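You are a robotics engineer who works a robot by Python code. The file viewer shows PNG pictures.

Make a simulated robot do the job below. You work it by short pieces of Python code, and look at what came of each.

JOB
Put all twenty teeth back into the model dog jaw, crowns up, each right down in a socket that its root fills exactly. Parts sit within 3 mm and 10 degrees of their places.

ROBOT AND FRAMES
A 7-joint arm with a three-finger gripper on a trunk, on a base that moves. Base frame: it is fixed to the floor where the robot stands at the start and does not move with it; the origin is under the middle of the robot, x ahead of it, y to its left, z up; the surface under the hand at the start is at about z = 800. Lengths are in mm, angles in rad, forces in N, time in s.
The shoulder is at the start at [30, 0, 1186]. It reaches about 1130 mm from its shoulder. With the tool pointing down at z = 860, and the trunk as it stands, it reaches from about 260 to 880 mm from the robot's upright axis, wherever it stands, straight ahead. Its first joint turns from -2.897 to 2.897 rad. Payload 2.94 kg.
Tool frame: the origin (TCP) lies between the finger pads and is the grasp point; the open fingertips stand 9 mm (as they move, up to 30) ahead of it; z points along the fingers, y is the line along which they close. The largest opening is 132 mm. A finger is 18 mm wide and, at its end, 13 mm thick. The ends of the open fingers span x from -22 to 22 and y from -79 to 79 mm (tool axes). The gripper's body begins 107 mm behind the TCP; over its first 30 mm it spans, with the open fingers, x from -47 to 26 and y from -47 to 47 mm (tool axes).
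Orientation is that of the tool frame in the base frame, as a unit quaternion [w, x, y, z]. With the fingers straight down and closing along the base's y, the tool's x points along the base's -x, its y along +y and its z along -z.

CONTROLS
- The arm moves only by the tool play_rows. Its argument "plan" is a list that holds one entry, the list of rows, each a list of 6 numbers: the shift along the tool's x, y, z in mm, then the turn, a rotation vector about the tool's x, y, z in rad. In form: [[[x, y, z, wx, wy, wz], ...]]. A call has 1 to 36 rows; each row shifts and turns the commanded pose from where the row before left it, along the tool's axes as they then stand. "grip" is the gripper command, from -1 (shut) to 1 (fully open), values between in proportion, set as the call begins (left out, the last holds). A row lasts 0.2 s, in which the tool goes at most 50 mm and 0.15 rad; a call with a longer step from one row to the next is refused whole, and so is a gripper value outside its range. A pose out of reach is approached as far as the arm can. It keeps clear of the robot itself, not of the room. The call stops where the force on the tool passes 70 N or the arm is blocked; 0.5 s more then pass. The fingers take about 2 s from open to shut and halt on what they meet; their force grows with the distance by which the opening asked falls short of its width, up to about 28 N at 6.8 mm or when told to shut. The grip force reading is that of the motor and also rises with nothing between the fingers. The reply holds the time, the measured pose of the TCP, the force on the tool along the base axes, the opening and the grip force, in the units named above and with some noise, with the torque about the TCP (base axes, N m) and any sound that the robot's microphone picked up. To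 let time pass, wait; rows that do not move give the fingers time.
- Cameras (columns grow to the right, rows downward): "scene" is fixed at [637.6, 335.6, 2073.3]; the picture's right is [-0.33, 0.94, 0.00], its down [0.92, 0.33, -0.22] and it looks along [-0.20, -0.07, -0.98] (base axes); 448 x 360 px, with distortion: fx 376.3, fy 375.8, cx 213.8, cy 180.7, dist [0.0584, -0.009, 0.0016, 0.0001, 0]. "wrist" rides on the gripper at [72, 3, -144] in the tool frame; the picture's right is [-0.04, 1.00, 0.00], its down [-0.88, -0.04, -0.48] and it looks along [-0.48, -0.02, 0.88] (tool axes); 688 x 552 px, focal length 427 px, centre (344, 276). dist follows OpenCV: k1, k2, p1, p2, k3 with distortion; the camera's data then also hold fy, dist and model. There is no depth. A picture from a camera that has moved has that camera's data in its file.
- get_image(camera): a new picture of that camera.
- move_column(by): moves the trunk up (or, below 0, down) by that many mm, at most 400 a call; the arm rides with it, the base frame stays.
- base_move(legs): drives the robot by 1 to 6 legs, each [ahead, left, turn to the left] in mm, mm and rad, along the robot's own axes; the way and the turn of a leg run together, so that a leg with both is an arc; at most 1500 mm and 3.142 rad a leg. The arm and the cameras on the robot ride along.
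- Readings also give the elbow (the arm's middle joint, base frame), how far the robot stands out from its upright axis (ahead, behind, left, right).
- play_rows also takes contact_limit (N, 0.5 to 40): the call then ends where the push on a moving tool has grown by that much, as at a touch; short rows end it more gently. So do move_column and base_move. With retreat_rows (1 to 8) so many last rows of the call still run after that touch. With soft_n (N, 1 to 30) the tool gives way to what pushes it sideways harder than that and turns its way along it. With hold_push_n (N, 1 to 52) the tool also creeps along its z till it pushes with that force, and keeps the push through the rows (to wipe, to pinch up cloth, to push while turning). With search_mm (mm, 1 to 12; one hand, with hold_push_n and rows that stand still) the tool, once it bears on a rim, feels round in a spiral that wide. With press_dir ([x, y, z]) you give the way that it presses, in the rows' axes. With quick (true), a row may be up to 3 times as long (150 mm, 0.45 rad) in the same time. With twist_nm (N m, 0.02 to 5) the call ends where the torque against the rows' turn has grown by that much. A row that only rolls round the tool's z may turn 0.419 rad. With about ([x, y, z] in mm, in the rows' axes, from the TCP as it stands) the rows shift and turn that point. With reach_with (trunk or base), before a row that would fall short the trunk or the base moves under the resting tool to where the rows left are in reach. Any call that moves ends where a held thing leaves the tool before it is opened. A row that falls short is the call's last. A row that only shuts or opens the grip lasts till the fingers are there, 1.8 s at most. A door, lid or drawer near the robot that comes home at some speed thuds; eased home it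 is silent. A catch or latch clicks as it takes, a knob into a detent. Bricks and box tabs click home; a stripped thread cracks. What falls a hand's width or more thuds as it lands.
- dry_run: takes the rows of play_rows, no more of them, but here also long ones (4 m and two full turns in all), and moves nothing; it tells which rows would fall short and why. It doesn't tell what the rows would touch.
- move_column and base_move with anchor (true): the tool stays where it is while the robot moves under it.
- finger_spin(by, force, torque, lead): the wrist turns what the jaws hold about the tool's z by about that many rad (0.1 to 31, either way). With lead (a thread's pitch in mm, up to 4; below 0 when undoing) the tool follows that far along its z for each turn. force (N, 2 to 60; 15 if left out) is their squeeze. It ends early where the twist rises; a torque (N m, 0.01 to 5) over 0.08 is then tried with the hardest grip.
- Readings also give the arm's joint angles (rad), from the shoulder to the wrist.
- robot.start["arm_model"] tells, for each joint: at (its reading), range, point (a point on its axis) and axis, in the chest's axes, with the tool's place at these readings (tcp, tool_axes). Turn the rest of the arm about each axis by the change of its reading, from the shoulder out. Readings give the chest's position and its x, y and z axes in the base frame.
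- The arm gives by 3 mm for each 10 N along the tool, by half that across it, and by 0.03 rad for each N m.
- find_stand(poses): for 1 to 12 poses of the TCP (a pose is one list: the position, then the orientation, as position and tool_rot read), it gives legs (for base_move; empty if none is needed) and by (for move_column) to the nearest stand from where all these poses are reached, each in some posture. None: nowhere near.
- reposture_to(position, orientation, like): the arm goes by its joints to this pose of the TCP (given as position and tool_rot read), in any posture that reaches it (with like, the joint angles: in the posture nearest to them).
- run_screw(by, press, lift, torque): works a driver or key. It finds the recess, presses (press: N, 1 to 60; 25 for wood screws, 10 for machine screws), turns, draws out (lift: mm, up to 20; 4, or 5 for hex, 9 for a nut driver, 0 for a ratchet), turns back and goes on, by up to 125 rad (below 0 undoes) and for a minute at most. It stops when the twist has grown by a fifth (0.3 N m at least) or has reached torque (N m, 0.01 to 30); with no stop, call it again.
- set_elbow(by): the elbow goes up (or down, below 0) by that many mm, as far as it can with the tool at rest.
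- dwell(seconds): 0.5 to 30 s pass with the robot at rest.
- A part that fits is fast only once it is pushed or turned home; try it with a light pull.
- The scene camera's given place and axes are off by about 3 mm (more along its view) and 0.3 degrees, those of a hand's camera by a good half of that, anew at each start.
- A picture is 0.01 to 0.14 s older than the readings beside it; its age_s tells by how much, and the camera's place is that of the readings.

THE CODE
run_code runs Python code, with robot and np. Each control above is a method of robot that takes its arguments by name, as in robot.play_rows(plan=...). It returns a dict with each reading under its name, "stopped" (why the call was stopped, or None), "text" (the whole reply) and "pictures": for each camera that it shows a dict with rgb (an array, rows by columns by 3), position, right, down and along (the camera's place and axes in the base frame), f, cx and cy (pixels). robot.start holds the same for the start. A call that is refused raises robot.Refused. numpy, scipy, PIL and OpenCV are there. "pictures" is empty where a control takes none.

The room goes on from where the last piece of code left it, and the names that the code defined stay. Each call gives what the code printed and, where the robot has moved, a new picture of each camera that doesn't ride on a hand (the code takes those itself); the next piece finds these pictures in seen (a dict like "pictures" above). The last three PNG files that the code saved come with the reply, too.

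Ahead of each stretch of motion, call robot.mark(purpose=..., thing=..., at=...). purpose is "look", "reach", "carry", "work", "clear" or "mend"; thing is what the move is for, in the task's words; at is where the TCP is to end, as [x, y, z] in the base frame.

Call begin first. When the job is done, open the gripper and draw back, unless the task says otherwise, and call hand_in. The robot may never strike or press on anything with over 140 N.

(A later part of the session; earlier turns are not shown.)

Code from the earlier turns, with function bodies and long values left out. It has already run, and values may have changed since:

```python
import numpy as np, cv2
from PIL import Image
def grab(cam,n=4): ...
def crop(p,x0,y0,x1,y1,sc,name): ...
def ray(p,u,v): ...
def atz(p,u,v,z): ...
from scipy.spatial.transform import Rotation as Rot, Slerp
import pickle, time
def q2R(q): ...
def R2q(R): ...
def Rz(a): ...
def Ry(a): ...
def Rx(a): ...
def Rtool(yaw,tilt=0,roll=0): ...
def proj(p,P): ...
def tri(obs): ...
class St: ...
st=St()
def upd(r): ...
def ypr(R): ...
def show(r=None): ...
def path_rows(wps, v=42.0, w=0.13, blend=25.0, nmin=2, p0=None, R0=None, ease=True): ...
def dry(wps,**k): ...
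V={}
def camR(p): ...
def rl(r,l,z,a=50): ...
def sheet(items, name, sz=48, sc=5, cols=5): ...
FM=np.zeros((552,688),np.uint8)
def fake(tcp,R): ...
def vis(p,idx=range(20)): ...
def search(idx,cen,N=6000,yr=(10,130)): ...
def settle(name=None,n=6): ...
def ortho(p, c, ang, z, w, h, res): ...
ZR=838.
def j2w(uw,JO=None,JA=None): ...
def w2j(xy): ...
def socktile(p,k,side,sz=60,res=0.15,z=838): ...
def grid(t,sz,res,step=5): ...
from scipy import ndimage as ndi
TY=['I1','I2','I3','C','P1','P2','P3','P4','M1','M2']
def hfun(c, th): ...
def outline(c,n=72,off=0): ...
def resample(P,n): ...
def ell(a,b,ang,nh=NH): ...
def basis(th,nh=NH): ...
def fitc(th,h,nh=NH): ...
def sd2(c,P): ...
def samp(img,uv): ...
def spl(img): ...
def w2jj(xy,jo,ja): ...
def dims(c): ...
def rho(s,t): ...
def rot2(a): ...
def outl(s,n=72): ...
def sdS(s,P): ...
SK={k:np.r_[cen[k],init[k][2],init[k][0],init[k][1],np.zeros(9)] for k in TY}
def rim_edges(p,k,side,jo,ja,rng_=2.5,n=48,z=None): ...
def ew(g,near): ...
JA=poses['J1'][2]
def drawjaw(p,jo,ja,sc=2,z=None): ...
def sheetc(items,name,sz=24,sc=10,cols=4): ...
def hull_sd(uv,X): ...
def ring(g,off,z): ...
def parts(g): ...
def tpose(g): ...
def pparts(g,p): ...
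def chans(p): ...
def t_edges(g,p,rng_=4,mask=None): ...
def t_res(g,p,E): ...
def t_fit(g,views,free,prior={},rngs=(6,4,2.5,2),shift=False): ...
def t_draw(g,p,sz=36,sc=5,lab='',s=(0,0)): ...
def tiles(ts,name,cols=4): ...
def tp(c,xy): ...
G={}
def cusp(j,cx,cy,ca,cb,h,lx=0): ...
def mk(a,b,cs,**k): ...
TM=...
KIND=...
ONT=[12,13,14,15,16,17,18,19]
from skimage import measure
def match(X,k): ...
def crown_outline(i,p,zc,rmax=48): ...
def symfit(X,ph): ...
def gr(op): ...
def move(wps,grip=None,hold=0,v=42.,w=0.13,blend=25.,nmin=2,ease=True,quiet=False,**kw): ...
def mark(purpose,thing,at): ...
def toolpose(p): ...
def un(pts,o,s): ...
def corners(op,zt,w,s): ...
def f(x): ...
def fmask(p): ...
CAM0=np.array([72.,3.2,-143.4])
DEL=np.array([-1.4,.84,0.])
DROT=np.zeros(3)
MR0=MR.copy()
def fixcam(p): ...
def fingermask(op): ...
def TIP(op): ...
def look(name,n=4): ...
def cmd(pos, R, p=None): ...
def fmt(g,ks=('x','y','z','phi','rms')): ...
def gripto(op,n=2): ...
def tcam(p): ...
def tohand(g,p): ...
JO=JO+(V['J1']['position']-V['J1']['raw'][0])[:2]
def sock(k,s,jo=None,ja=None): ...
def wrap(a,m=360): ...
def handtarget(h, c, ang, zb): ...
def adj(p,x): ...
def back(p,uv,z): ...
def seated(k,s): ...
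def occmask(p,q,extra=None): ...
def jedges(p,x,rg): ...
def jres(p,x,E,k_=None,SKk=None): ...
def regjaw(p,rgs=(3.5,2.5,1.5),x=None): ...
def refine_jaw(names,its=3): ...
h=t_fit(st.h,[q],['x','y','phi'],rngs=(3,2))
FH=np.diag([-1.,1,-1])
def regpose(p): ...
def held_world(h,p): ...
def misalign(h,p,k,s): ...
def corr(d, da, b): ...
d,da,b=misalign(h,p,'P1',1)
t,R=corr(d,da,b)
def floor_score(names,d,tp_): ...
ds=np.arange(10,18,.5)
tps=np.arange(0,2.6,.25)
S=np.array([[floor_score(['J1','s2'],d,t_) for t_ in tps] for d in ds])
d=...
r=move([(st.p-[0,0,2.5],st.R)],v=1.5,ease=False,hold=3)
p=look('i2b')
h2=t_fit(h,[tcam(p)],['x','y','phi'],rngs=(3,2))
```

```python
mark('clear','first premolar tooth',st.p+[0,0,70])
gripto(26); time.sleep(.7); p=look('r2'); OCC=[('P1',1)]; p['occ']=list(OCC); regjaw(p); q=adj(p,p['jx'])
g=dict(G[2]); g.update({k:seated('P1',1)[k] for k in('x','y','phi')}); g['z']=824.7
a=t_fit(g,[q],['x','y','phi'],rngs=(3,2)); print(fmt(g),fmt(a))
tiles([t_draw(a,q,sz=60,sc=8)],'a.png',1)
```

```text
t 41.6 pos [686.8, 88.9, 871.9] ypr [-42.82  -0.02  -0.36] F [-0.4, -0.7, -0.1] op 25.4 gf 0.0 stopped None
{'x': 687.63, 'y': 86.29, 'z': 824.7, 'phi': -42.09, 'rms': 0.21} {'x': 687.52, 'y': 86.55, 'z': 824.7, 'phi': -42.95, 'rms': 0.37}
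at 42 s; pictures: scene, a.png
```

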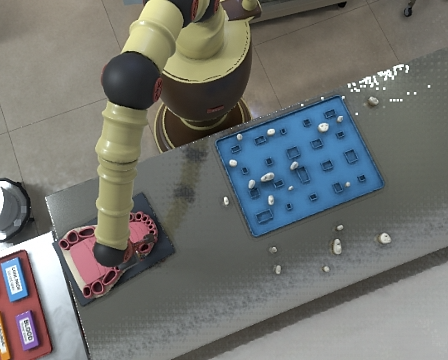

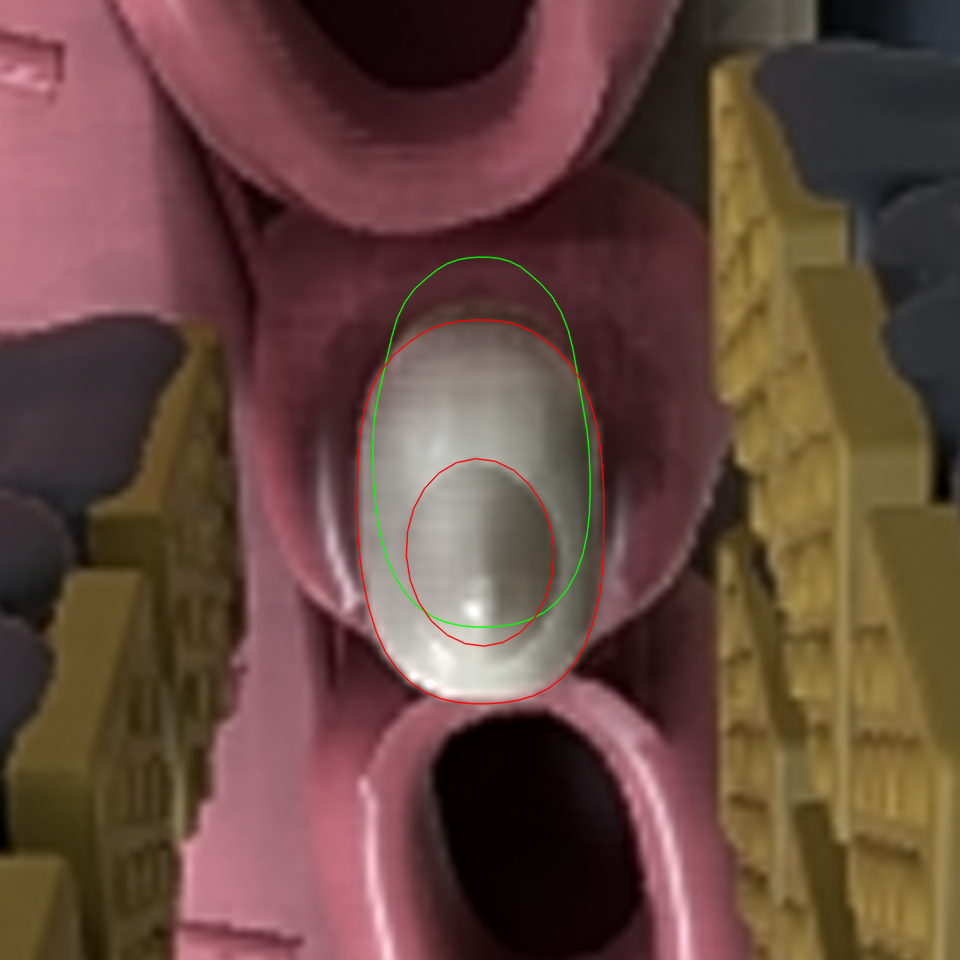

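```python
for n in('s2','i2','i2b','r2'): print(n,regpose(V[n])[0],V[n]['tp'],V[n]['tcp'],V[n]['cp'],ypr(regpose(V[n])[1]))
def collar2d(k,c,ang):
    g=TM[k]; return ring(g,0,0)[:,:2]@rot2(ang).T+c
def dense(P,n=200): return resample(P,n)[0]
def boxd(P,x0,x1,y0,y1):
    dx=np.maximum(x0-P[:,0],P[:,0]-x1); dy=np.maximum(y0-P[:,1],P[:,1]-y1)
    return np.min(np.hypot(np.maximum(dx,0),np.maximum(dy,0))+np.minimum(np.maximum(dx,dy),0))
def clearance(k,s,yaw,occ,xoff=0,extra=0):
    # hand frame x along yaw, y left; two fingers at +y
    c,a=sock(k,s); P=dense(collar2d(k,c,a)-c)@rot2(yaw)+[xoff,0]
    f=(np.abs(P[:,0])>=4)&(np.abs(P[:,0])<=22); yp=P[f,1].max(); ym=P[np.abs(P[:,0])<=9,1].min(); out={}
    for (k2,s2) in occ:
        c2,a2=sock(k2,s2)
        if np.linalg.norm(c2-c)>70: continue
        Q=dense(collar2d(k2,c2,a2)-c)@rot2(yaw)+[xoff,0]
        out[k2,s2]=(round(float(min(boxd(Q,4,22,yp,yp+13+extra),boxd(Q,-22,-4,yp,yp+13+extra))),1),round(float(boxd(Q,-9,9,ym-13-extra,ym)),1))
    return round(float(yp-ym),1),out
order=[('P1',1),('P1',-1),('P2',1),('P2',-1),('P3',1),('P3',-1),('I1',1),('I1',-1),('I2',1),('I2',-1),('I3',1),('I3',-1),('M2',1),('M2',-1),('P4',1),('P4',-1),('M1',1),('M1',-1),('C',1),('C',-1)]
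for n,(k,s) in enumerate(order):
    c,a=sock(k,s)
    for d in ((90,-90) if k[0]=='I' or k=='M2' else (0,180)):
        print(k,s,'yaw',round(wrap(a+d)),clearance(k,s,a+d,order[:n],extra=4))
```

```text
s2 [686.248  87.629 893.908] [686.766  86.607 893.421] [686.1  88.6 894.2] [686.546  87.195 893.995] [-41.35  -0.15  -0.26]
i2 [686.421  88.036 871.699] [687.538  88.217 870.072] [687.6  88.2 872.1] [687.5  88.  872.1] [-42.64  -0.15  -0.23]
i2b [686.2    87.765 871.635] [687.235  87.933 870.064] [687.4  87.9 872.1] [687.5  88.  869.6] [-42.65  -0.15  -0.1 ]
r2 [685.665  88.338 871.554] [686.415  89.17  871.553] [686.8  88.9 871.9] [687.5  88.  869.6] [-42.64  -0.06  -0.3 ]
P1 1 yaw -42 (12.8, {})
P1 1 yaw 138 (12.8, {})
P1 -1 yaw -39 (12.8, {})
P1 -1 yaw 141 (12.8, {})
P2 1 yaw -35 (14.1, {('P1', 1): (0.3, 11.3)})
P2 1 yaw 145 (14.1, {('P1', 1): (2.2, 10.4)})
P2 -1 yaw -45 (14.1, {('P1', -1): (2.2, 10.4)})
P2 -1 yaw 135 (14.1, {('P1', -1): (0.3, 11.3)})
P3 1 yaw -23 (16.6, {('P1', 1): (30.1, 46.3), ('P2', 1): (2.4, 14.8)})
P3 1 yaw 157 (16.6, {('P1', 1): (34.3, 43.1), ('P2', 1): (5.2, 13.4)})
P3 -1 yaw -57 (16.6, {('P1', -1): (34.3, 43.1), ('P2', -1): (5.2, 13.4)})
P3 -1 yaw 123 (16.6, {('P1', -1): (30.1, 46.3), ('P2', -1): (2.4, 14.8)})
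I1 1 yaw 43 (12.7, {})
I1 1 yaw -137 (12.7, {})
I1 -1 yaw 56 (12.7, {('I1', 1): (0.1, 2.0)})
I1 -1 yaw -124 (12.7, {('I1', 1): (-3.4, 4.8)})
I2 1 yaw 26 (15.6, {('I1', 1): (3.1, 3.2), ('I1', -1): (13.5, 16.8)})
I2 1 yaw -154 (15.6, {('I1', 1): (-2.8, 7.7), ('I1', -1): (3.8, 23.7)})
I2 -1 yaw 74 (15.6, {('I1', 1): (13.5, 16.8), ('I1', -1): (3.1, 3.2), ('I2', 1): (30.1, 28.9)})
I2 -1 yaw -106 (15.6, {('I1', 1): (3.8, 23.7), ('I1', -1): (-2.8, 7.7), ('I2', 1): (15.9, 40.1)})
I3 1 yaw 1 (18.8, {('P1', 1): (43.4, 40.9), ('I1', 1): (21.7, 19.7), ('I1', -1): (38.0, 30.0), ('I2', 1): (5.6, 4.7), ('I2', -1): (54.1, 39.6)})
I3 1 yaw -179 (18.8, {('P1', 1): (27.9, 53.6), ('I1', 1): (6.7, 30.7), ('I1', -1): (17.1, 46.6), ('I2', 1): (-3.8, 11.5), ('I2', -1): (28.1, 62.0)})
I3 -1 yaw 99 (18.8, {('P1', -1): (43.4, 40.9), ('I1', 1): (38.0, 30.0), ('I1', -1): (21.7, 19.7), ('I2', 1): (54.1, 39.6), ('I2', -1): (5.6, 4.7)})
I3 -1 yaw -81 (18.8, {('P1', -1): (27.9, 53.6), ('I1', 1): (17.1, 46.6), ('I1', -1): (6.7, 30.7), ('I2', 1): (28.1, 62.0), ('I2', -1): (-3.8, 11.5)})
M2 1 yaw 118 (25.7, {})
M2 1 yaw -62 (25.7, {})
M2 -1 yaw -19 (25.7, {})
M2 -1 yaw 161 (25.7, {})
P4 1 yaw -20 (23.2, {('P3', 1): (9.8, 21.4)})
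P4 1 yaw 160 (23.2, {('P3', 1): (10.5, 20.9)})
P4 -1 yaw -60 (23.2, {('P3', -1): (10.5, 20.9)})
P4 -1 yaw 120 (23.2, {('P3', -1): (9.8, 21.4)})
M1 1 yaw -44 (33.3, {('M2', 1): (11.3, 15.2), ('P4', 1): (15.5, 17.3)})
M1 1 yaw 136 (33.3, {('M2', 1): (4.0, 21.1), ('P4', 1): (7.3, 22.1)})
M1 -1 yaw -37 (33.3, {('M2', -1): (4.0, 21.1), ('P4', -1): (7.3, 22.1)})
M1 -1 yaw 143 (33.3, {('M2', -1): (11.3, 15.2), ('P4', -1): (15.5, 17.3)})
C 1 yaw -31 (20.1, {('P1', 1): (7.4, 15.3), ('P2', 1): (28.6, 38.3), ('I1', 1): (53.8, 41.0), ('I2', 1): (35.6, 30.9), ('I3', 1): (12.3, 14.8)})
C 1 yaw 149 (20.1, {('P1', 1): (4.7, 16.9), ('P2', 1): (25.3, 40.6), ('I1', 1): (28.7, 61.6), ('I2', 1): (17.9, 44.4), ('I3', 1): (1.8, 21.9)})
C -1 yaw -50 (20.1, {('P1', -1): (4.7, 16.9), ('P2', -1): (25.3, 40.6), ('I1', -1): (28.7, 61.6), ('I2', -1): (17.9, 44.4), ('I3', -1): (1.8, 21.9)})
C -1 yaw 130 (20.1, {('P1', -1): (7.4, 15.3), ('P2', -1): (28.6, 38.3), ('I1', -1): (53.8, 41.0), ('I2', -1): (35.6, 30.9), ('I3', -1): (12.3, 14.8)})
at 42 s; pictures: none, as the robot has not moved
```

```python
ZT,ZTR=801.6,807.0
for k in TM: TM[k].update(hr=14.2,hc=10.9)
TM['P1'].update(a=10.3,b=6.95); TM['P2'].update(a=14.1,b=7.65); TM['P3'].update(a=17.15,b=8.9); TM['I2'].update(a=8.55,b=7.1,ch0=11.3); TM['I3'].update(a=10.1,b=8.6,ch0=17); TM['M2'].update(a=13.9,b=10.5); TM['I1'].update(a=7.4,b=5.85)
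G[12]=dict(x=428.5,y=303,phi=10.); G[13]=dict(x=-79,y=674,phi=66.)
G={i:dict(TM[KIND[i]],x=G[i]['x'],y=G[i]['y'],z=ZT if i in ONT else ZTR,phi=G[i]['phi']) for i in range(20)}
NAME={'I1':'first incisor','I2':'second incisor','I3':'third incisor','C':'canine','P1':'first premolar','P2':'second premolar','P3':'third premolar','P4':'carnassial','M1':'first molar','M2':'second molar'}
LEFT=set(range(20))-{2}
def fixcam(p):
    if 'raw' not in p: p['raw']=(np.array(p['position']),camR(p))
    c,C_=p['raw']; R=C_@MR0.T; t=c-R@CAM0
    if p.get('fresh'): t=.3*t+.7*p['tcp']; R=Rot.from_matrix([R,p['R']]).mean().as_matrix()
    p['tp']=t; p['tR']=R
    p['position']=t+R@(CAM0+DEL); M=R@Rot.from_rotvec(DROT).as_matrix()@MR0; p['right'],p['down'],p['along']=M.T.copy(); return p
def look(name,n=3,fresh=True):
    p=grab('wrist',n); p['tcp']=st.mp.copy(); p['R']=st.mR.copy(); p['op']=st.r['opening']; p['q']=st.r['joint angles']; p['cp']=st.p.copy(); p['cR']=st.R.copy(); p['fresh']=fresh; fixcam(p)
    p['FM']=FM if p['op']>125 else fingermask(p['op']); p['occ']=list(OCC); V[name]=p; st.v=p; return p
def settle(name,s=0.7,n=3):
    r=robot.dwell(seconds=s); upd(r); return look(name,n)
def t_edges(g,p,rng_=4,mask=None):
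    chans(p); pp=pparts(g,p); ts=np.arange(-rng_,rng_+.01,.2); res=[]; col=p.get('col',False)
    if col and 'Cc' not in p: p['Cc']=[spl(ndi.gaussian_filter(p['rgb'][...,c],.5)) for c in range(3)]
    m=p.get('FM',FM) if mask is None else mask
    if not col: m=ndi.binary_dilation(m,iterations=2)
    for kind,ids in(('w',range(1,len(pp))),('r',[0])):
        if kind=='r' and p.get('noroot'): res.append((np.zeros((0,2)),np.zeros(0))); continue
        Ps=[];Ns=[]
        for i in ids:
            H=pp[i][cv2.convexHull(pp[i].astype(np.float32),returnPoints=False)[:,0]]
            per=np.linalg.norm(np.roll(H,-1,0)-H,axis=1).sum(); P,N=resample(H,max(8,int(per/1.5)))
            ok=np.ones(len(P),bool)
            for j in range(1,len(pp)):
                if j!=i: ok&=hull_sd(pp[j],P)>(2 if kind=='r' else 0)
            Ps.append(P[ok]);Ns.append(N[ok])
        P=np.vstack(Ps);N=np.vstack(Ns)
        ok=(P[:,0]>rng_)&(P[:,0]<687-rng_)&(P[:,1]>rng_)&(P[:,1]<551-rng_); P=P[ok];N=N[ok]
        ok=m[P[:,1].round().astype(int),P[:,0].round().astype(int)]==0; P=P[ok];N=N[ok]
        if len(P)==0: res.append((np.zeros((0,2)),np.zeros(0))); continue
        Q=P[:,None]+ts[None,:,None]*N[:,None]
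        if col: G_=np.sqrt(sum((ndi.gaussian_filter1d(samp(c,Q),2,axis=1,order=1)*5)**2 for c in p['Cc']))/1.5
        else: G_=-ndi.gaussian_filter1d(samp(p['Wc'] if kind=='w' else p['Tc'],Q),2,axis=1,order=1)*5
        j=(G_*np.exp(-.5*(ts/rng_/(0.9 if col else 1.3))**2)).argmax(1); ar=np.arange(len(P)); ok=(j>0)&(j<len(ts)-1)
        j=np.clip(j,1,len(ts)-2); a_,b_,c_=G_[ar,j-1],G_[ar,j],G_[ar,j+1]; dj=np.clip((a_-c_)/(2*(a_-2*b_+c_)-1e-9),-1,1)
        X=Q[ar,j]+(dj*.2)[:,None]*N; w=np.clip(b_/(20 if kind=='w' else 25),0,1)*ok*(1 if kind=='w' else .7)
        res.append((X,w))
    return res
def sync(): st.p=st.mp.copy(); st.R=Rtool(ypr(st.mR)[0]) if np.abs(ypr(st.mR)[1:]).max()<.7 else st.mR.copy()
def az(P): return np.degrees(np.arctan2(P[1]-34.7,P[0]+35.7))
def transit(t,R,zc,grip=None,**kw):
    sync(); y0=ypr(st.R)[0]; y1=ypr(R)[0]; q0=wrap(az(st.p)-y0); q1=wrap(az(t)-y1); assert abs(q1)<168,q1
    dy=(az(t)-q1)-(az(st.p)-q0); a=np.r_[st.p[:2],max(zc,st.p[2])]; b=np.r_[t[:2],max(zc,t[2])]
    wps=[(a,st.R)] if a[2]-st.p[2]>1 else []
    wps+=[((a+b)/2,Rtool(y0+dy/2)),(b,R)]+([(t,R)] if b[2]-t[2]>1 else [])
    return move(wps,grip=grip,blend=32,v=44,w=.14,**kw)
def gwidth(k,delta): return 2*(TM[k]['a'] if abs(wrap(delta,180))>45 else TM[k]['b'])*(0.96 if k not in('C','P4','M1') else 1.02)
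def locate(i,p,wide=False,extra=()):
    g=G[i]
    if wide:
        cand=[t_fit(dict(g,phi=g['phi']+d),[p],['x','y','phi'],rngs=(9,6,3,2)) for d in wide]; g=min(cand,key=lambda h:h['rms'])
    else: g=t_fit(g,[p],['x','y','phi'],rngs=(8,5,3,2))
    f=t_fit(g,[p],['x','y','phi','a','b','hc','ch0']+list(extra),dict(hc=1,ch0=3,**{e:3 for e in extra}),rngs=(3,2))
    print('locate',i,KIND[i],fmt(g),'free:',fmt(f,('x','y','phi','a','b','hc','ch0','rms')+tuple(extra))); return g,f
def approach(i,delta,xo=0.,op=None,zc=938,dz=79):
    # delta: hand yaw minus tooth's long axis; xo: point on the long axis that goes between the pads
    g=G[i]; st.i=i; st.delta=delta; st.xo=xo; k=KIND[i]
    op=op or max(gwidth(k,delta)+21,st.r['opening']); c=np.array([g['x'],g['y']])+rot2(g['phi'])@[xo,0]
    mark('reach',NAME[k]+' tooth',[*c,g['z']+45])
    transit(np.r_[c,g['z']+dz],Rtool(g['phi']+delta),zc,grip=gr(op)); return settle(f'h{i}')
p=approach(16,-180); g,f=locate(16,p); G[16]=g
tiles([t_draw(g,p,sz=45,sc=6),t_draw(f,p,sz=45,sc=6)],'a.png',2); crop(p,0,0,688,552,1,'b.png');
```

```text
t 46.6 pos [388.0, 683.4, 877.0] ypr [-32.41  -0.03  -0.11] F [-0.2, 0.4, 0.1] op 34.9 gf 0.0 stopped None
locate 16 P1 {'x': 388.17, 'y': 685.8, 'z': 801.6, 'phi': 144.45, 'rms': 0.29} free: {'x': 388.16, 'y': 685.81, 'phi': 144.56, 'a': 10.27, 'b': 7.14, 'hc': 11.03, 'ch0': 6.0, 'rms': 0.16}
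at 47 s; pictures: scene, a.png, b.png
```

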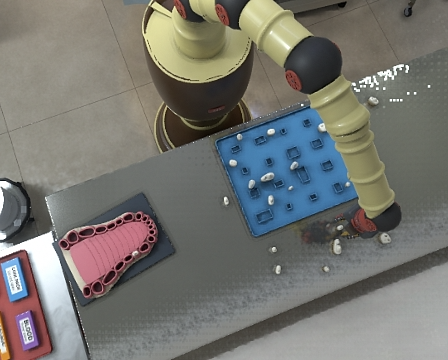

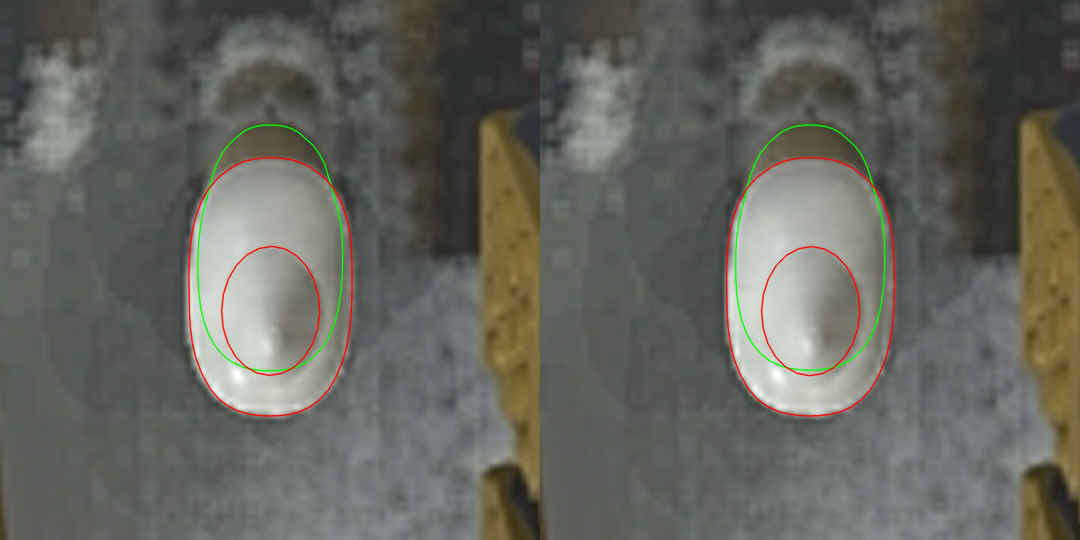

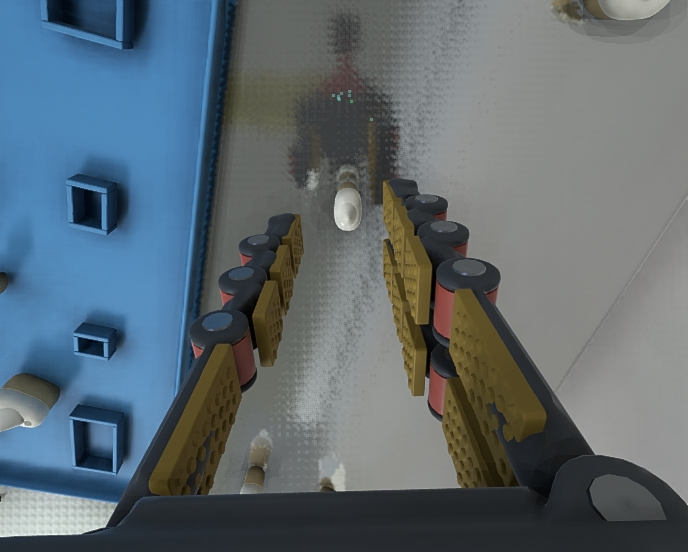

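```python
print(p['tcp'],p['cp'],p['tp'])
def descend(hz=45.):
    i=st.i; g=G[i]; p=st.v; c=np.array([g['x'],g['y']])+rot2(g['phi'])@[st.xo,0]
    t=st.p+np.r_[c,g['z']+hz]-p['tp']; R=Rz(wrap(g['phi']+st.delta-ypr(p['tR'])[0]))@st.R
    move([(t+[0,0,16],R),(t,R)],v=18,blend=6,quiet=True); p=settle(f'g{i}',.6)
    h=t_fit(tohand(g,p),[tcam(p)],['x','y','phi'],rngs=(6,3,2)); st.h=h
    e=np.array([h['x'],h['y']])+rot2(h['phi'])@[st.xo,0]
    print('at grasp: tcp',st.mp,'tooth in hand',fmt(h),'offset',e.round(2),'yaw err',round(wrap(h['phi']+st.delta),1)); return e
def inhand(p,h,noroot=False,free=('x','y','phi','ty')):
    q=tcam(p); q['col']=True; q['noroot']=noroot; h=dict(h); h.setdefault('ty',0.)
    return t_fit(h,[q],list(free),dict(ty=3.),rngs=(4,3,2)),q
def close(sq=4.0):
    i=st.i; w=gwidth(KIND[i],st.delta); gripto(w-sq); time.sleep(.4); p=look(f'c{i}')
    h,q=inhand(p,dict(st.h,y=st.h['y']*.3),noroot=i in ONT); print('held',fmt(h,('x','y','z','phi','ty','rms'))); st.h=h; return t_draw(h,q,sz=50,sc=6,lab='held')
e=descend(); ts=[t_draw(st.h,tcam(st.v),sz=50,sc=6,lab='open')]
if abs(e[1])<1.5 and abs(e[0])<2: ts.append(close())
tiles(ts,'a.png',2)
```

```text
[387.9 683.6 876.9] [388.279 684.266 880.6  ] [387.121 683.737 877.004]
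at grasp: tcp [388.7 685.  846.9] tooth in hand {'x': -0.29, 'y': 0.36, 'z': -45.19, 'phi': 179.02, 'rms': 0.27} offset [-0.29  0.36] yaw err -1.0
t 50.8 pos [387.0, 685.3, 847.0] ypr [-35.38  -0.07   0.14] F [0.6, 0.2, 0.3] op 13.1 gf 14.0 stopped None
held {'x': 1.12, 'y': -0.14, 'z': -45.19, 'phi': 178.46, 'ty': 4.24, 'rms': 0.41}
at 51 s; pictures: scene, a.png
```

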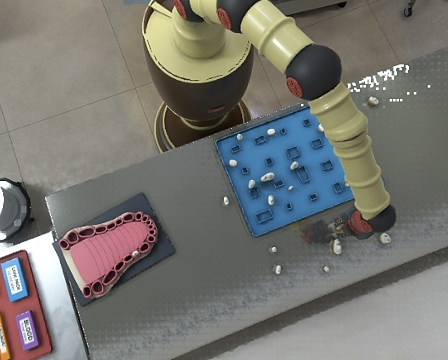

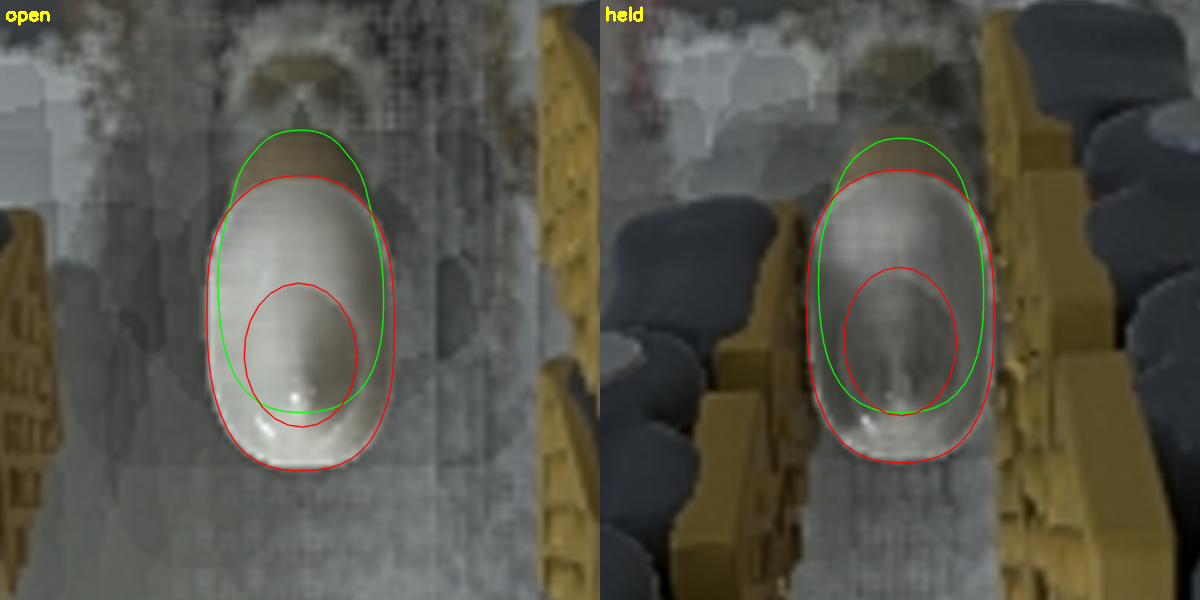

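```python
def close(sq=4.0):
    i=st.i; w=gwidth(KIND[i],st.delta); gripto(w-sq); time.sleep(.4); p=look(f'c{i}')
    h,q=inhand(p,dict(st.h,y=st.h['y']*.3,ty=0.),noroot=i in ONT,free=('x','y','phi')); print('held',fmt(h,('x','y','z','phi','ty','rms'))); st.h=h; return t_draw(h,q,sz=55,sc=5,lab='held')
st.h,_=inhand(V['c16'],dict(st.h,ty=0.,x=-.3),True,('x','y','phi')); print(fmt(st.h))
def carry(s,yaw_want,gap=8,zc=942):
    i=st.i; k=KIND[i]; st.s=s; h=st.h; c,ang=sock(k,s)
    if k not in('C','P4','M1') and abs(wrap(ang-h['phi']-yaw_want))>90: ang+=180
    t,R=handtarget(h,c,ang,ZR+gap); assert abs(wrap(ypr(R)[0]-yaw_want))<45,ypr(R)
    mark('carry',NAME[k]+' tooth',t-[0,0,gap+13.4])
    transit(t,R,zc); LEFT.discard(i); return measure(f's{i}')
def measure(name):
    i=st.i; k=KIND[i]; p=settle(name); p['held']=st.h; regjaw(p)
    h1,q=inhand(p,st.h,free=('x','y','phi')); h2,_=inhand(p,h1)
    print('jaw reg',p['jx'].round(2),round(p['jrms'],2),p['jn'],'op',p['op'])
    for nm,h in(('pick',st.h),('now',h1),('now+tilt',h2)):
        d,da,b=misalign(h,p,k,st.s); print(nm,fmt(h,('x','y','phi','ty','rms')),'need',d.round(2),round(da,1))
    st.h1,st.h2=h1,h2
    im=drawjaw(adj(p,p['jx']),JO,JA,2)
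    for j,P in enumerate(pparts(h2,q)[:2]): cv2.polylines(im,[cv2.convexHull((((P+.5)*2-.5)*16).astype(np.int32))],True,(0,255,255),1,cv2.LINE_AA,4)
    Image.fromarray(np.hstack([cv2.resize(im,(748,600),interpolation=cv2.INTER_AREA),t_draw(h2,q,sz=50,sc=6)])).save('b.png'); return p
p=carry(-1,-39)
```

```text
{'x': -0.27, 'y': -0.1, 'z': -45.19, 'phi': 178.64, 'rms': 0.43}
t 56.2 pos [610.8, -2.5, 890.6] ypr [-37.34  -0.07  -0.22] F [0.2, -0.5, -0.1] op 13.1 gf 14.0 stopped None
jaw reg [-1.01 -1.68  0.1  -0.01 -0.21  0.04] 0.15 605 op 13.1
pick {'x': -0.27, 'y': -0.1, 'phi': 178.64, 'ty': 0.0, 'rms': 0.43} need [ 1.36  0.79 -7.58] 0.0
now {'x': -0.28, 'y': -0.02, 'phi': 179.6, 'ty': 0.0, 'rms': 0.48} need [ 1.32  0.73 -7.58] -0.9
now+tilt {'x': -0.53, 'y': -0.01, 'phi': 179.3, 'ty': -0.93, 'rms': 0.46} need [ 1.45  0.61 -7.58] -0.6
at 57 s; pictures: scene, b.png
```

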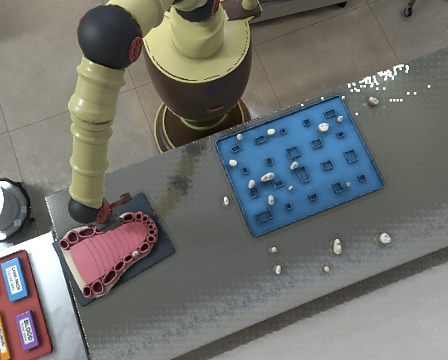

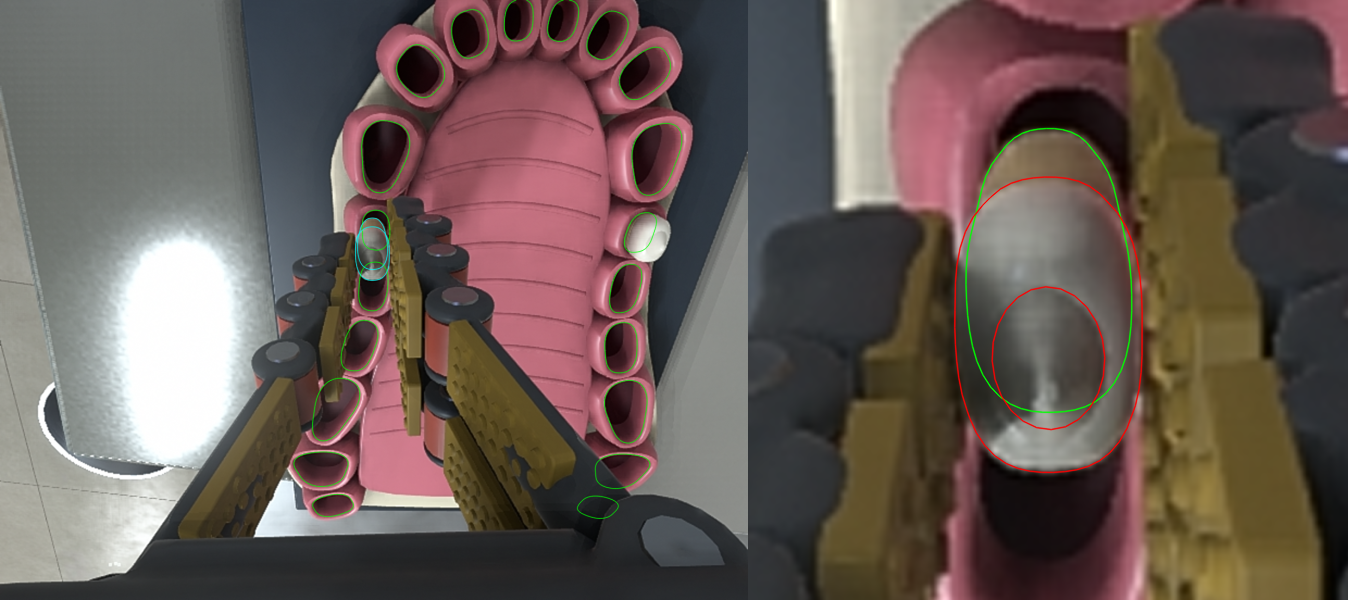

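```python
def insert(h=None,lim=6,deep=16.5):
    i=st.i; k=KIND[i]; h=h or st.h1; st.h=h; d,da,b=misalign(h,st.v,k,st.s); t,R=corr(d,da,b)
    wps=([(t+[0,0,2.5],R)] if d[2]<-3.5 else [])+[(t-[0,0,deep],R)]
    r=robot.play_rows(plan=[path_rows(wps,v=4,blend=1,ease=False)],contact_limit=lim); upd(r)
    if r['stopped']: st.p=st.mp.copy(); st.R=R
    else: st.p=wps[-1][0]; st.R=R
    print('insert:',(r['stopped'] or 'no stop')[:40],'F',r['wrist_force'],[ (k_,v) for k_,v in r.items() if 'sound' in k_ or 'reach' in k_ or 'heard' in k_])
    time.sleep(.3); p=look(f'i{i}'); p['held']=h; regjaw(p); h2,q=inhand(p,dict(h),noroot=True,free=('x','y','phi')); d,da,b=misalign(h2,p,k,st.s)
    print('in:',fmt(h2),'off',d.round(2),round(da,1),'op',p['op']); st.tile=t_draw(h2,q,sz=50,sc=6,lab='in'); return d[2]
SEAT={('P1',1):(2,824.7)}
def release(extra=10):
    i=st.i; k=KIND[i]; s=st.s; mark('clear',NAME[k]+' tooth',st.p+[0,0,68]); b,Rt=held_world(st.h,st.v)
    gripto(st.r['opening']+extra); time.sleep(.4); OCC.append((k,s)); p=look(f'r{i}'); regjaw(p); q=adj(p,p['jx']); q['col']=True; q['noroot']=True
    g=dict(st.h); g.update(x=b[0],y=b[1],z=824.6,phi=np.degrees(np.arctan2(Rt[1,0],Rt[0,0])),ty=0.,tx=0.)
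    a=t_fit(g,[q],['x','y','phi'],rngs=(4,3,2)); c,ang=sock(k,s); dd=(np.array([a['x'],a['y']])-c)@rot2(ypr(p['tR'])[0])
    print('released: offset in hand axes',dd.round(2),'angle',round(wrap(a['phi']-ang,360 if k in('C','P4','M1') else 180),1),'rms',round(a['rms'],2)); SEAT[k,s]=(i,a)
    return t_draw(a,q,sz=50,sc=6,lab='free')
dep=insert(); ts=[st.tile]
if dep>12.3: ts.append(release())
tiles(ts,'a.png',2)
```

```text
insert: stopped in row 7: the force on the tool  F [-1.2, 1.8, 1.6] []
in: {'x': -0.15, 'y': -0.02, 'z': -45.19, 'phi': 180.01, 'rms': 0.44} off [-0.4   0.79 13.97] -0.5 op 13.1
t 60.2 pos [614.0, -3.8, 868.9] ypr [-38.18   0.25  -0.33] F [-1.2, 0.2, -0.8] op 23.4 gf 0.0 stopped None
released: offset in hand axes [ 0.43 -0.12] angle 0.4 rms 0.44
at 60 s; pictures: scene, a.png
```

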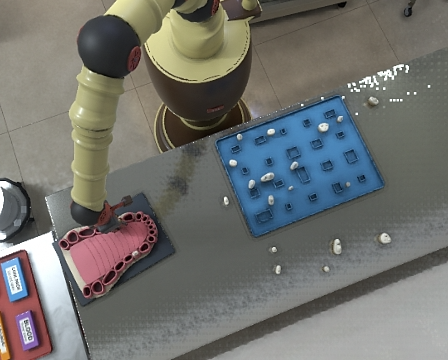

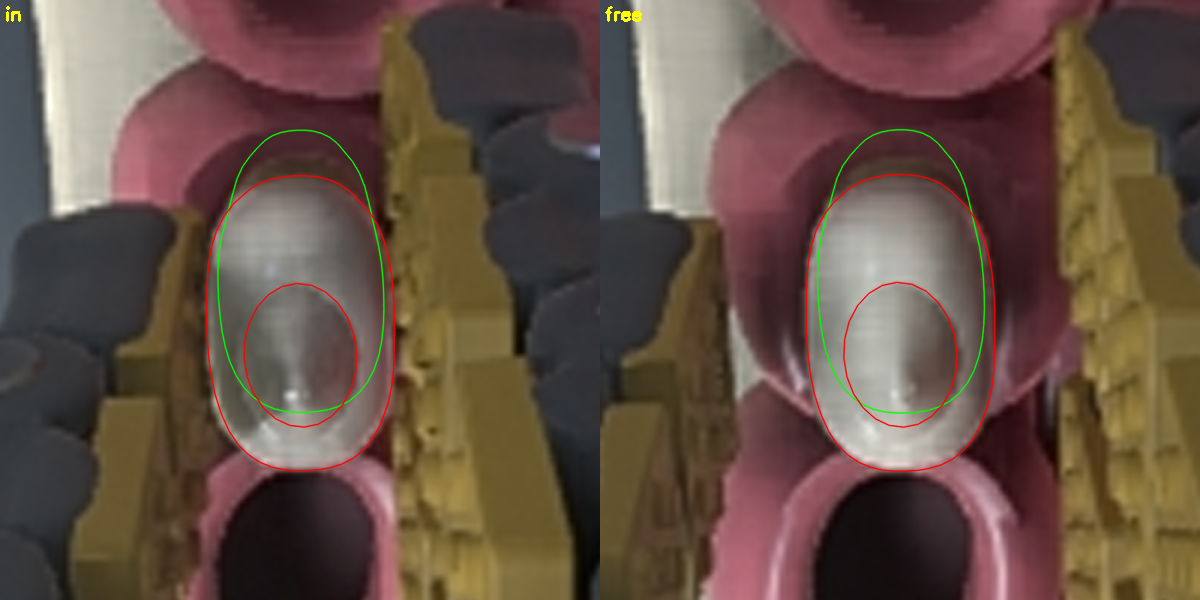

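```python
def setm(i,f,keys=('a','b','hc','ch0')):
    G[i]=dict(f)
G[12]['phi']=28.
p=approach(12,0); g,f=locate(12,p,wide=(-20,0,20)); G[12]=g
tiles([t_draw(g,p,sz=45,sc=6),t_draw(f,p,sz=45,sc=6)],'a.png',2); crop(p,0,0,688,552,1,'b.png');
```

```text
t 63.7 pos [426.2, 304.6, 881.0] ypr [27.77  0.05 -0.22] F [1.3, 0.3, 0.6] op 35.8 gf 0.0 stopped None
locate 12 P2 {'x': 428.49, 'y': 304.44, 'z': 801.6, 'phi': 34.18, 'rms': 0.21} free: {'x': 428.46, 'y': 304.43, 'phi': 34.23, 'a': 14.1, 'b': 7.66, 'hc': 11.04, 'ch0': 9.0, 'rms': 0.2}
at 64 s; pictures: scene, a.png, b.png
```

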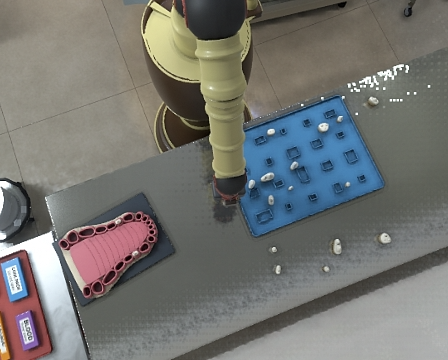

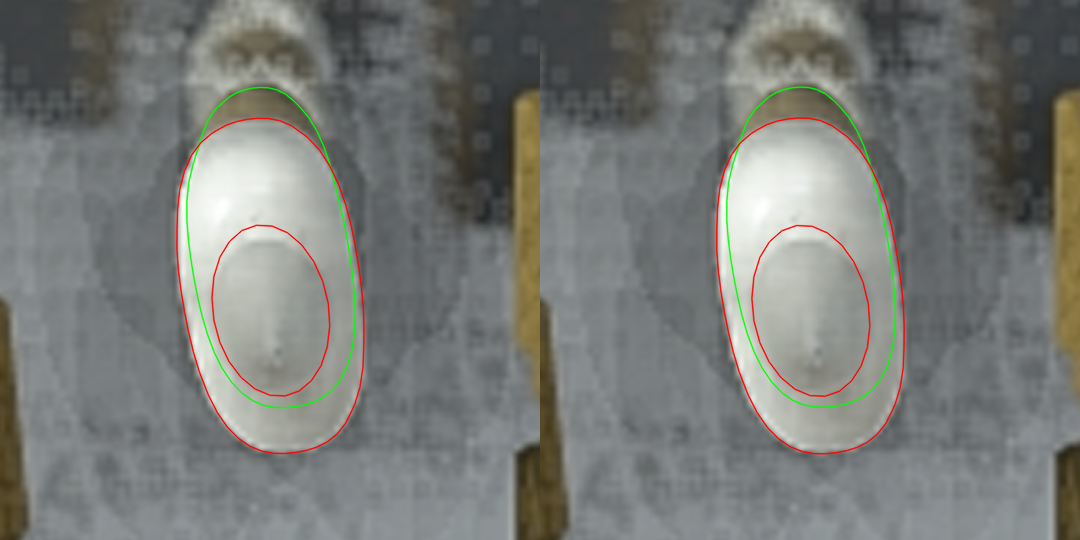

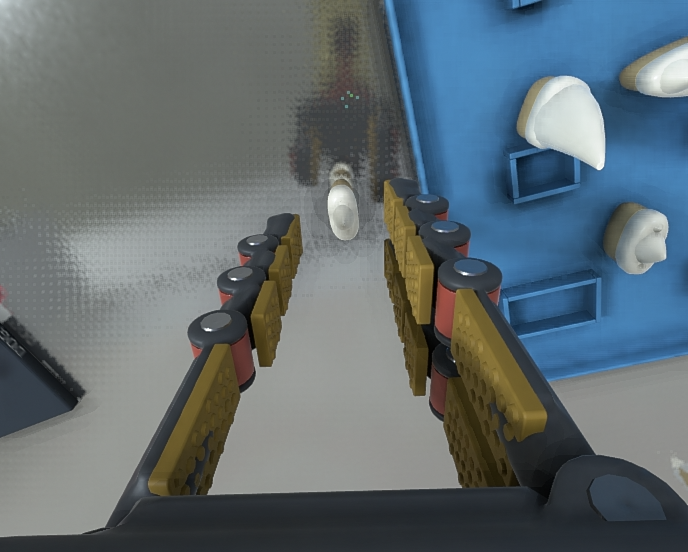

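```python
print(tri([(V['A'],234.7,275.7),(V['h12'],602.5,167.5)]))
print(tri([(V['C2'],0,0),(V['h2'],533.7,334.7)])[0] if 0 else tri([(V['C'],20.7,222.7),(V['h2'],533.7,334.7),(V['g2'],563,389)]))
def pick(hz=45.,sq=4.):
    e=descend(hz); ts=[t_draw(st.h,tcam(st.v),sz=55,sc=5,lab='open')]; ok=abs(e[1])<1.5 and abs(e[0])<2
    if ok:
        ts.append(close(sq)); w=gwidth(KIND[st.i],st.delta); ok=abs(st.r['opening']-w)<2 and st.r['grasp_force']>5
    tiles(ts,'a.png',2); return ok
if pick(): carry(-1,-45)
```

```text
(array([357.433, 366.524, 881.552]), [array([-0.1,  0.3]), array([ 0.1, -0.6])])
(array([247.823, 479.024, 878.818]), [array([ 0.4, -0.6]), array([-0.3,  2. ]), array([ 0.8, -1.3])])
at grasp: tcp [431.  305.  848.7] tooth in hand {'x': -0.68, 'y': 0.97, 'z': -46.81, 'phi': -0.29, 'rms': 0.32} offset [-0.68  0.97] yaw err -0.3
t 67.6 pos [430.5, 304.5, 849.0] ypr [34.19  0.29  0.21] F [-0.8, 0.8, -0.3] op 14.3 gf 13.2 stopped None
held {'x': -0.45, 'y': -0.04, 'z': -46.81, 'phi': -0.29, 'ty': 0.0, 'rms': 0.5}
t 71.8 pos [632.5, -22.9, 891.8] ypr [-44.92   0.02  -0.26] F [0.0, 0.3, -1.4] op 14.3 gf 14.2 stopped None
jaw reg [-0.66 -0.78 -0.4  -0.08 -0.07 -0.01] 0.15 400 op 14.3
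pick {'x': -0.45, 'y': -0.04, 'phi': -0.29, 'ty': 0.0, 'rms': 0.5} need [ 0.63  0.93 -6.33] -0.0
now {'x': -0.2, 'y': -0.1, 'phi': -1.22, 'ty': 0.0, 'rms': 0.56} need [ 0.5   1.15 -6.33] 0.9
now+tilt {'x': -0.54, 'y': -0.07, 'phi': -1.55, 'ty': 1.2, 'rms': 0.56} need [ 0.65  0.97 -6.33] 1.3
at 72 s; pictures: scene, a.png, b.png
```

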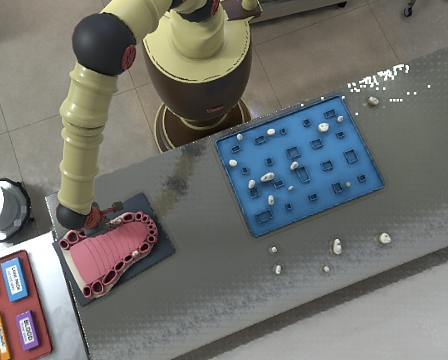

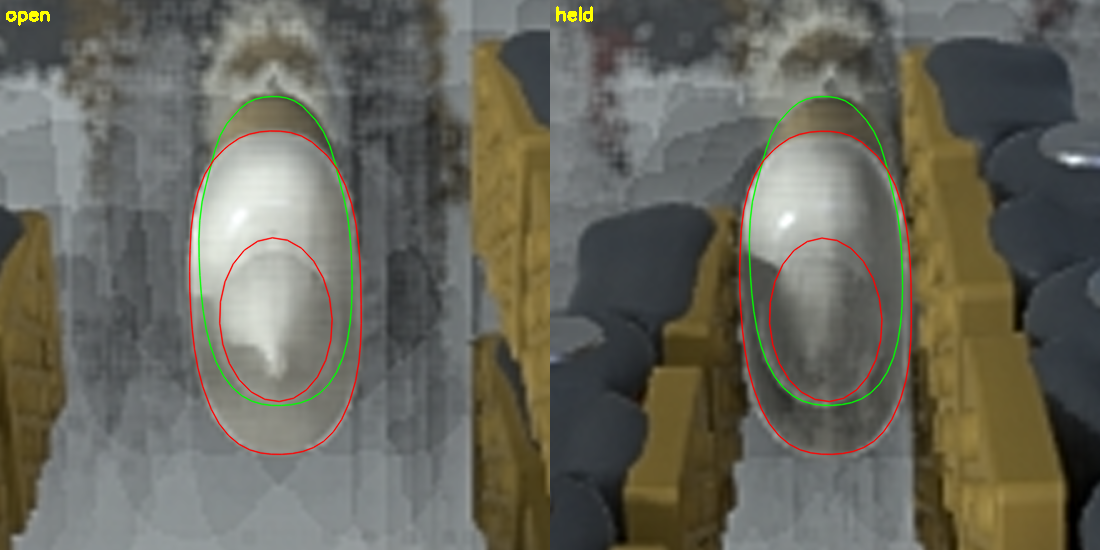

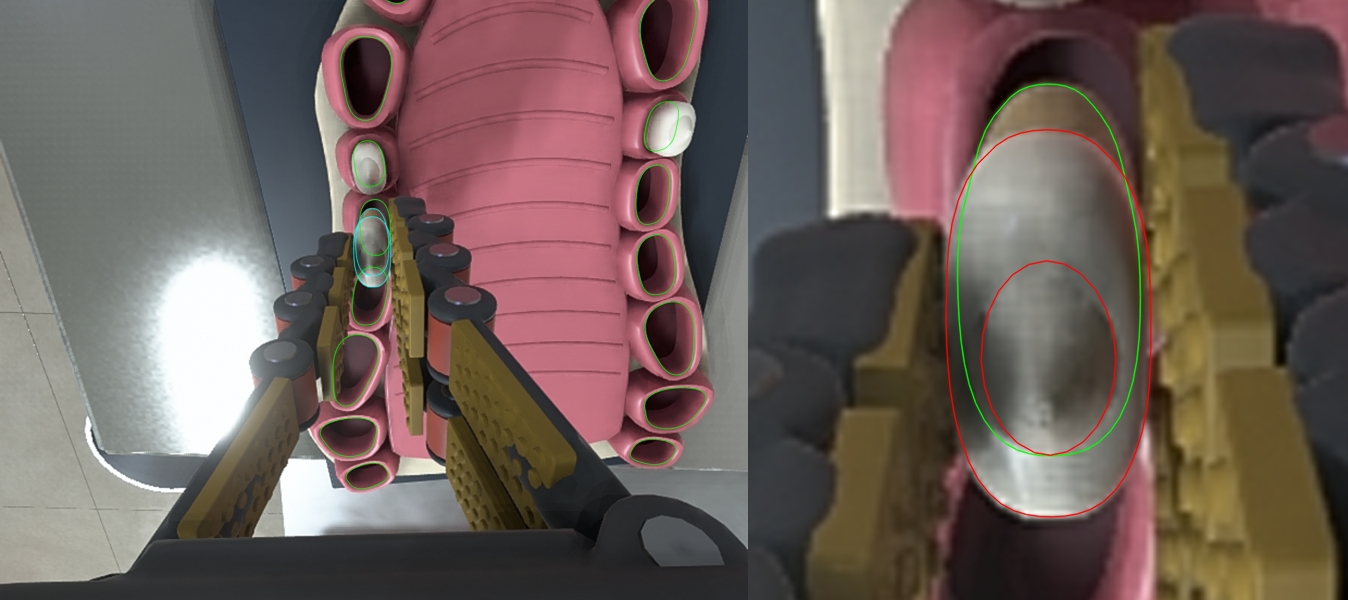

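```python
def avgh():
    h=dict(st.h1); h['phi']=(st.h['phi']+st.h1['phi'])/2; return h
def place(h=None,extra=10,**kw):
    dep=insert(h or avgh(),**kw); ts=[st.tile]; ok=dep>12.3
    if ok: ts.append(release(extra))
    tiles(ts,'c.png',2); return ok
def nxt(i,delta,wide=False,extra=(),**kw):
    p=approach(i,delta,**kw); g,f=locate(i,p,wide=wide,extra=extra); G[i]=g; st.f=f
    Image.fromarray(np.hstack([cv2.resize(np.clip(p['rgb'],0,255).astype(np.uint8),(748,600),interpolation=cv2.INTER_CUBIC),t_draw(g,p,sz=60,sc=5)])).save('a.png')
if place(): nxt(15,0)
```

```text
insert: no stop F [0.2, -2.1, 1.3] []
in: {'x': -0.17, 'y': 0.02, 'z': -46.81, 'phi': -0.68, 'rms': 0.68} off [-0.49  0.6  15.08] -0.1 op 14.3
t 75.8 pos [634.5, -21.5, 869.3] ypr [-44.56  -0.11   0.04] F [0.3, 0.0, -0.5] op 23.5 gf 0.0 stopped None
released: offset in hand axes [-0.21  0.44] angle 0.2 rms 0.29
t 80.3 pos [583.1, 534.6, 880.5] ypr [12.17 -0.1  -0.13] F [-0.6, 0.6, 1.1] op 35.4 gf 0.1 stopped None
locate 15 P2 {'x': 584.84, 'y': 535.39, 'z': 801.6, 'phi': 11.48, 'rms': 0.21} free: {'x': 584.81, 'y': 535.4, 'phi': 11.55, 'a': 14.13, 'b': 7.69, 'hc': 11.13, 'ch0': 9.0, 'rms': 0.19}
at 81 s; pictures: scene, c.png, a.png
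```

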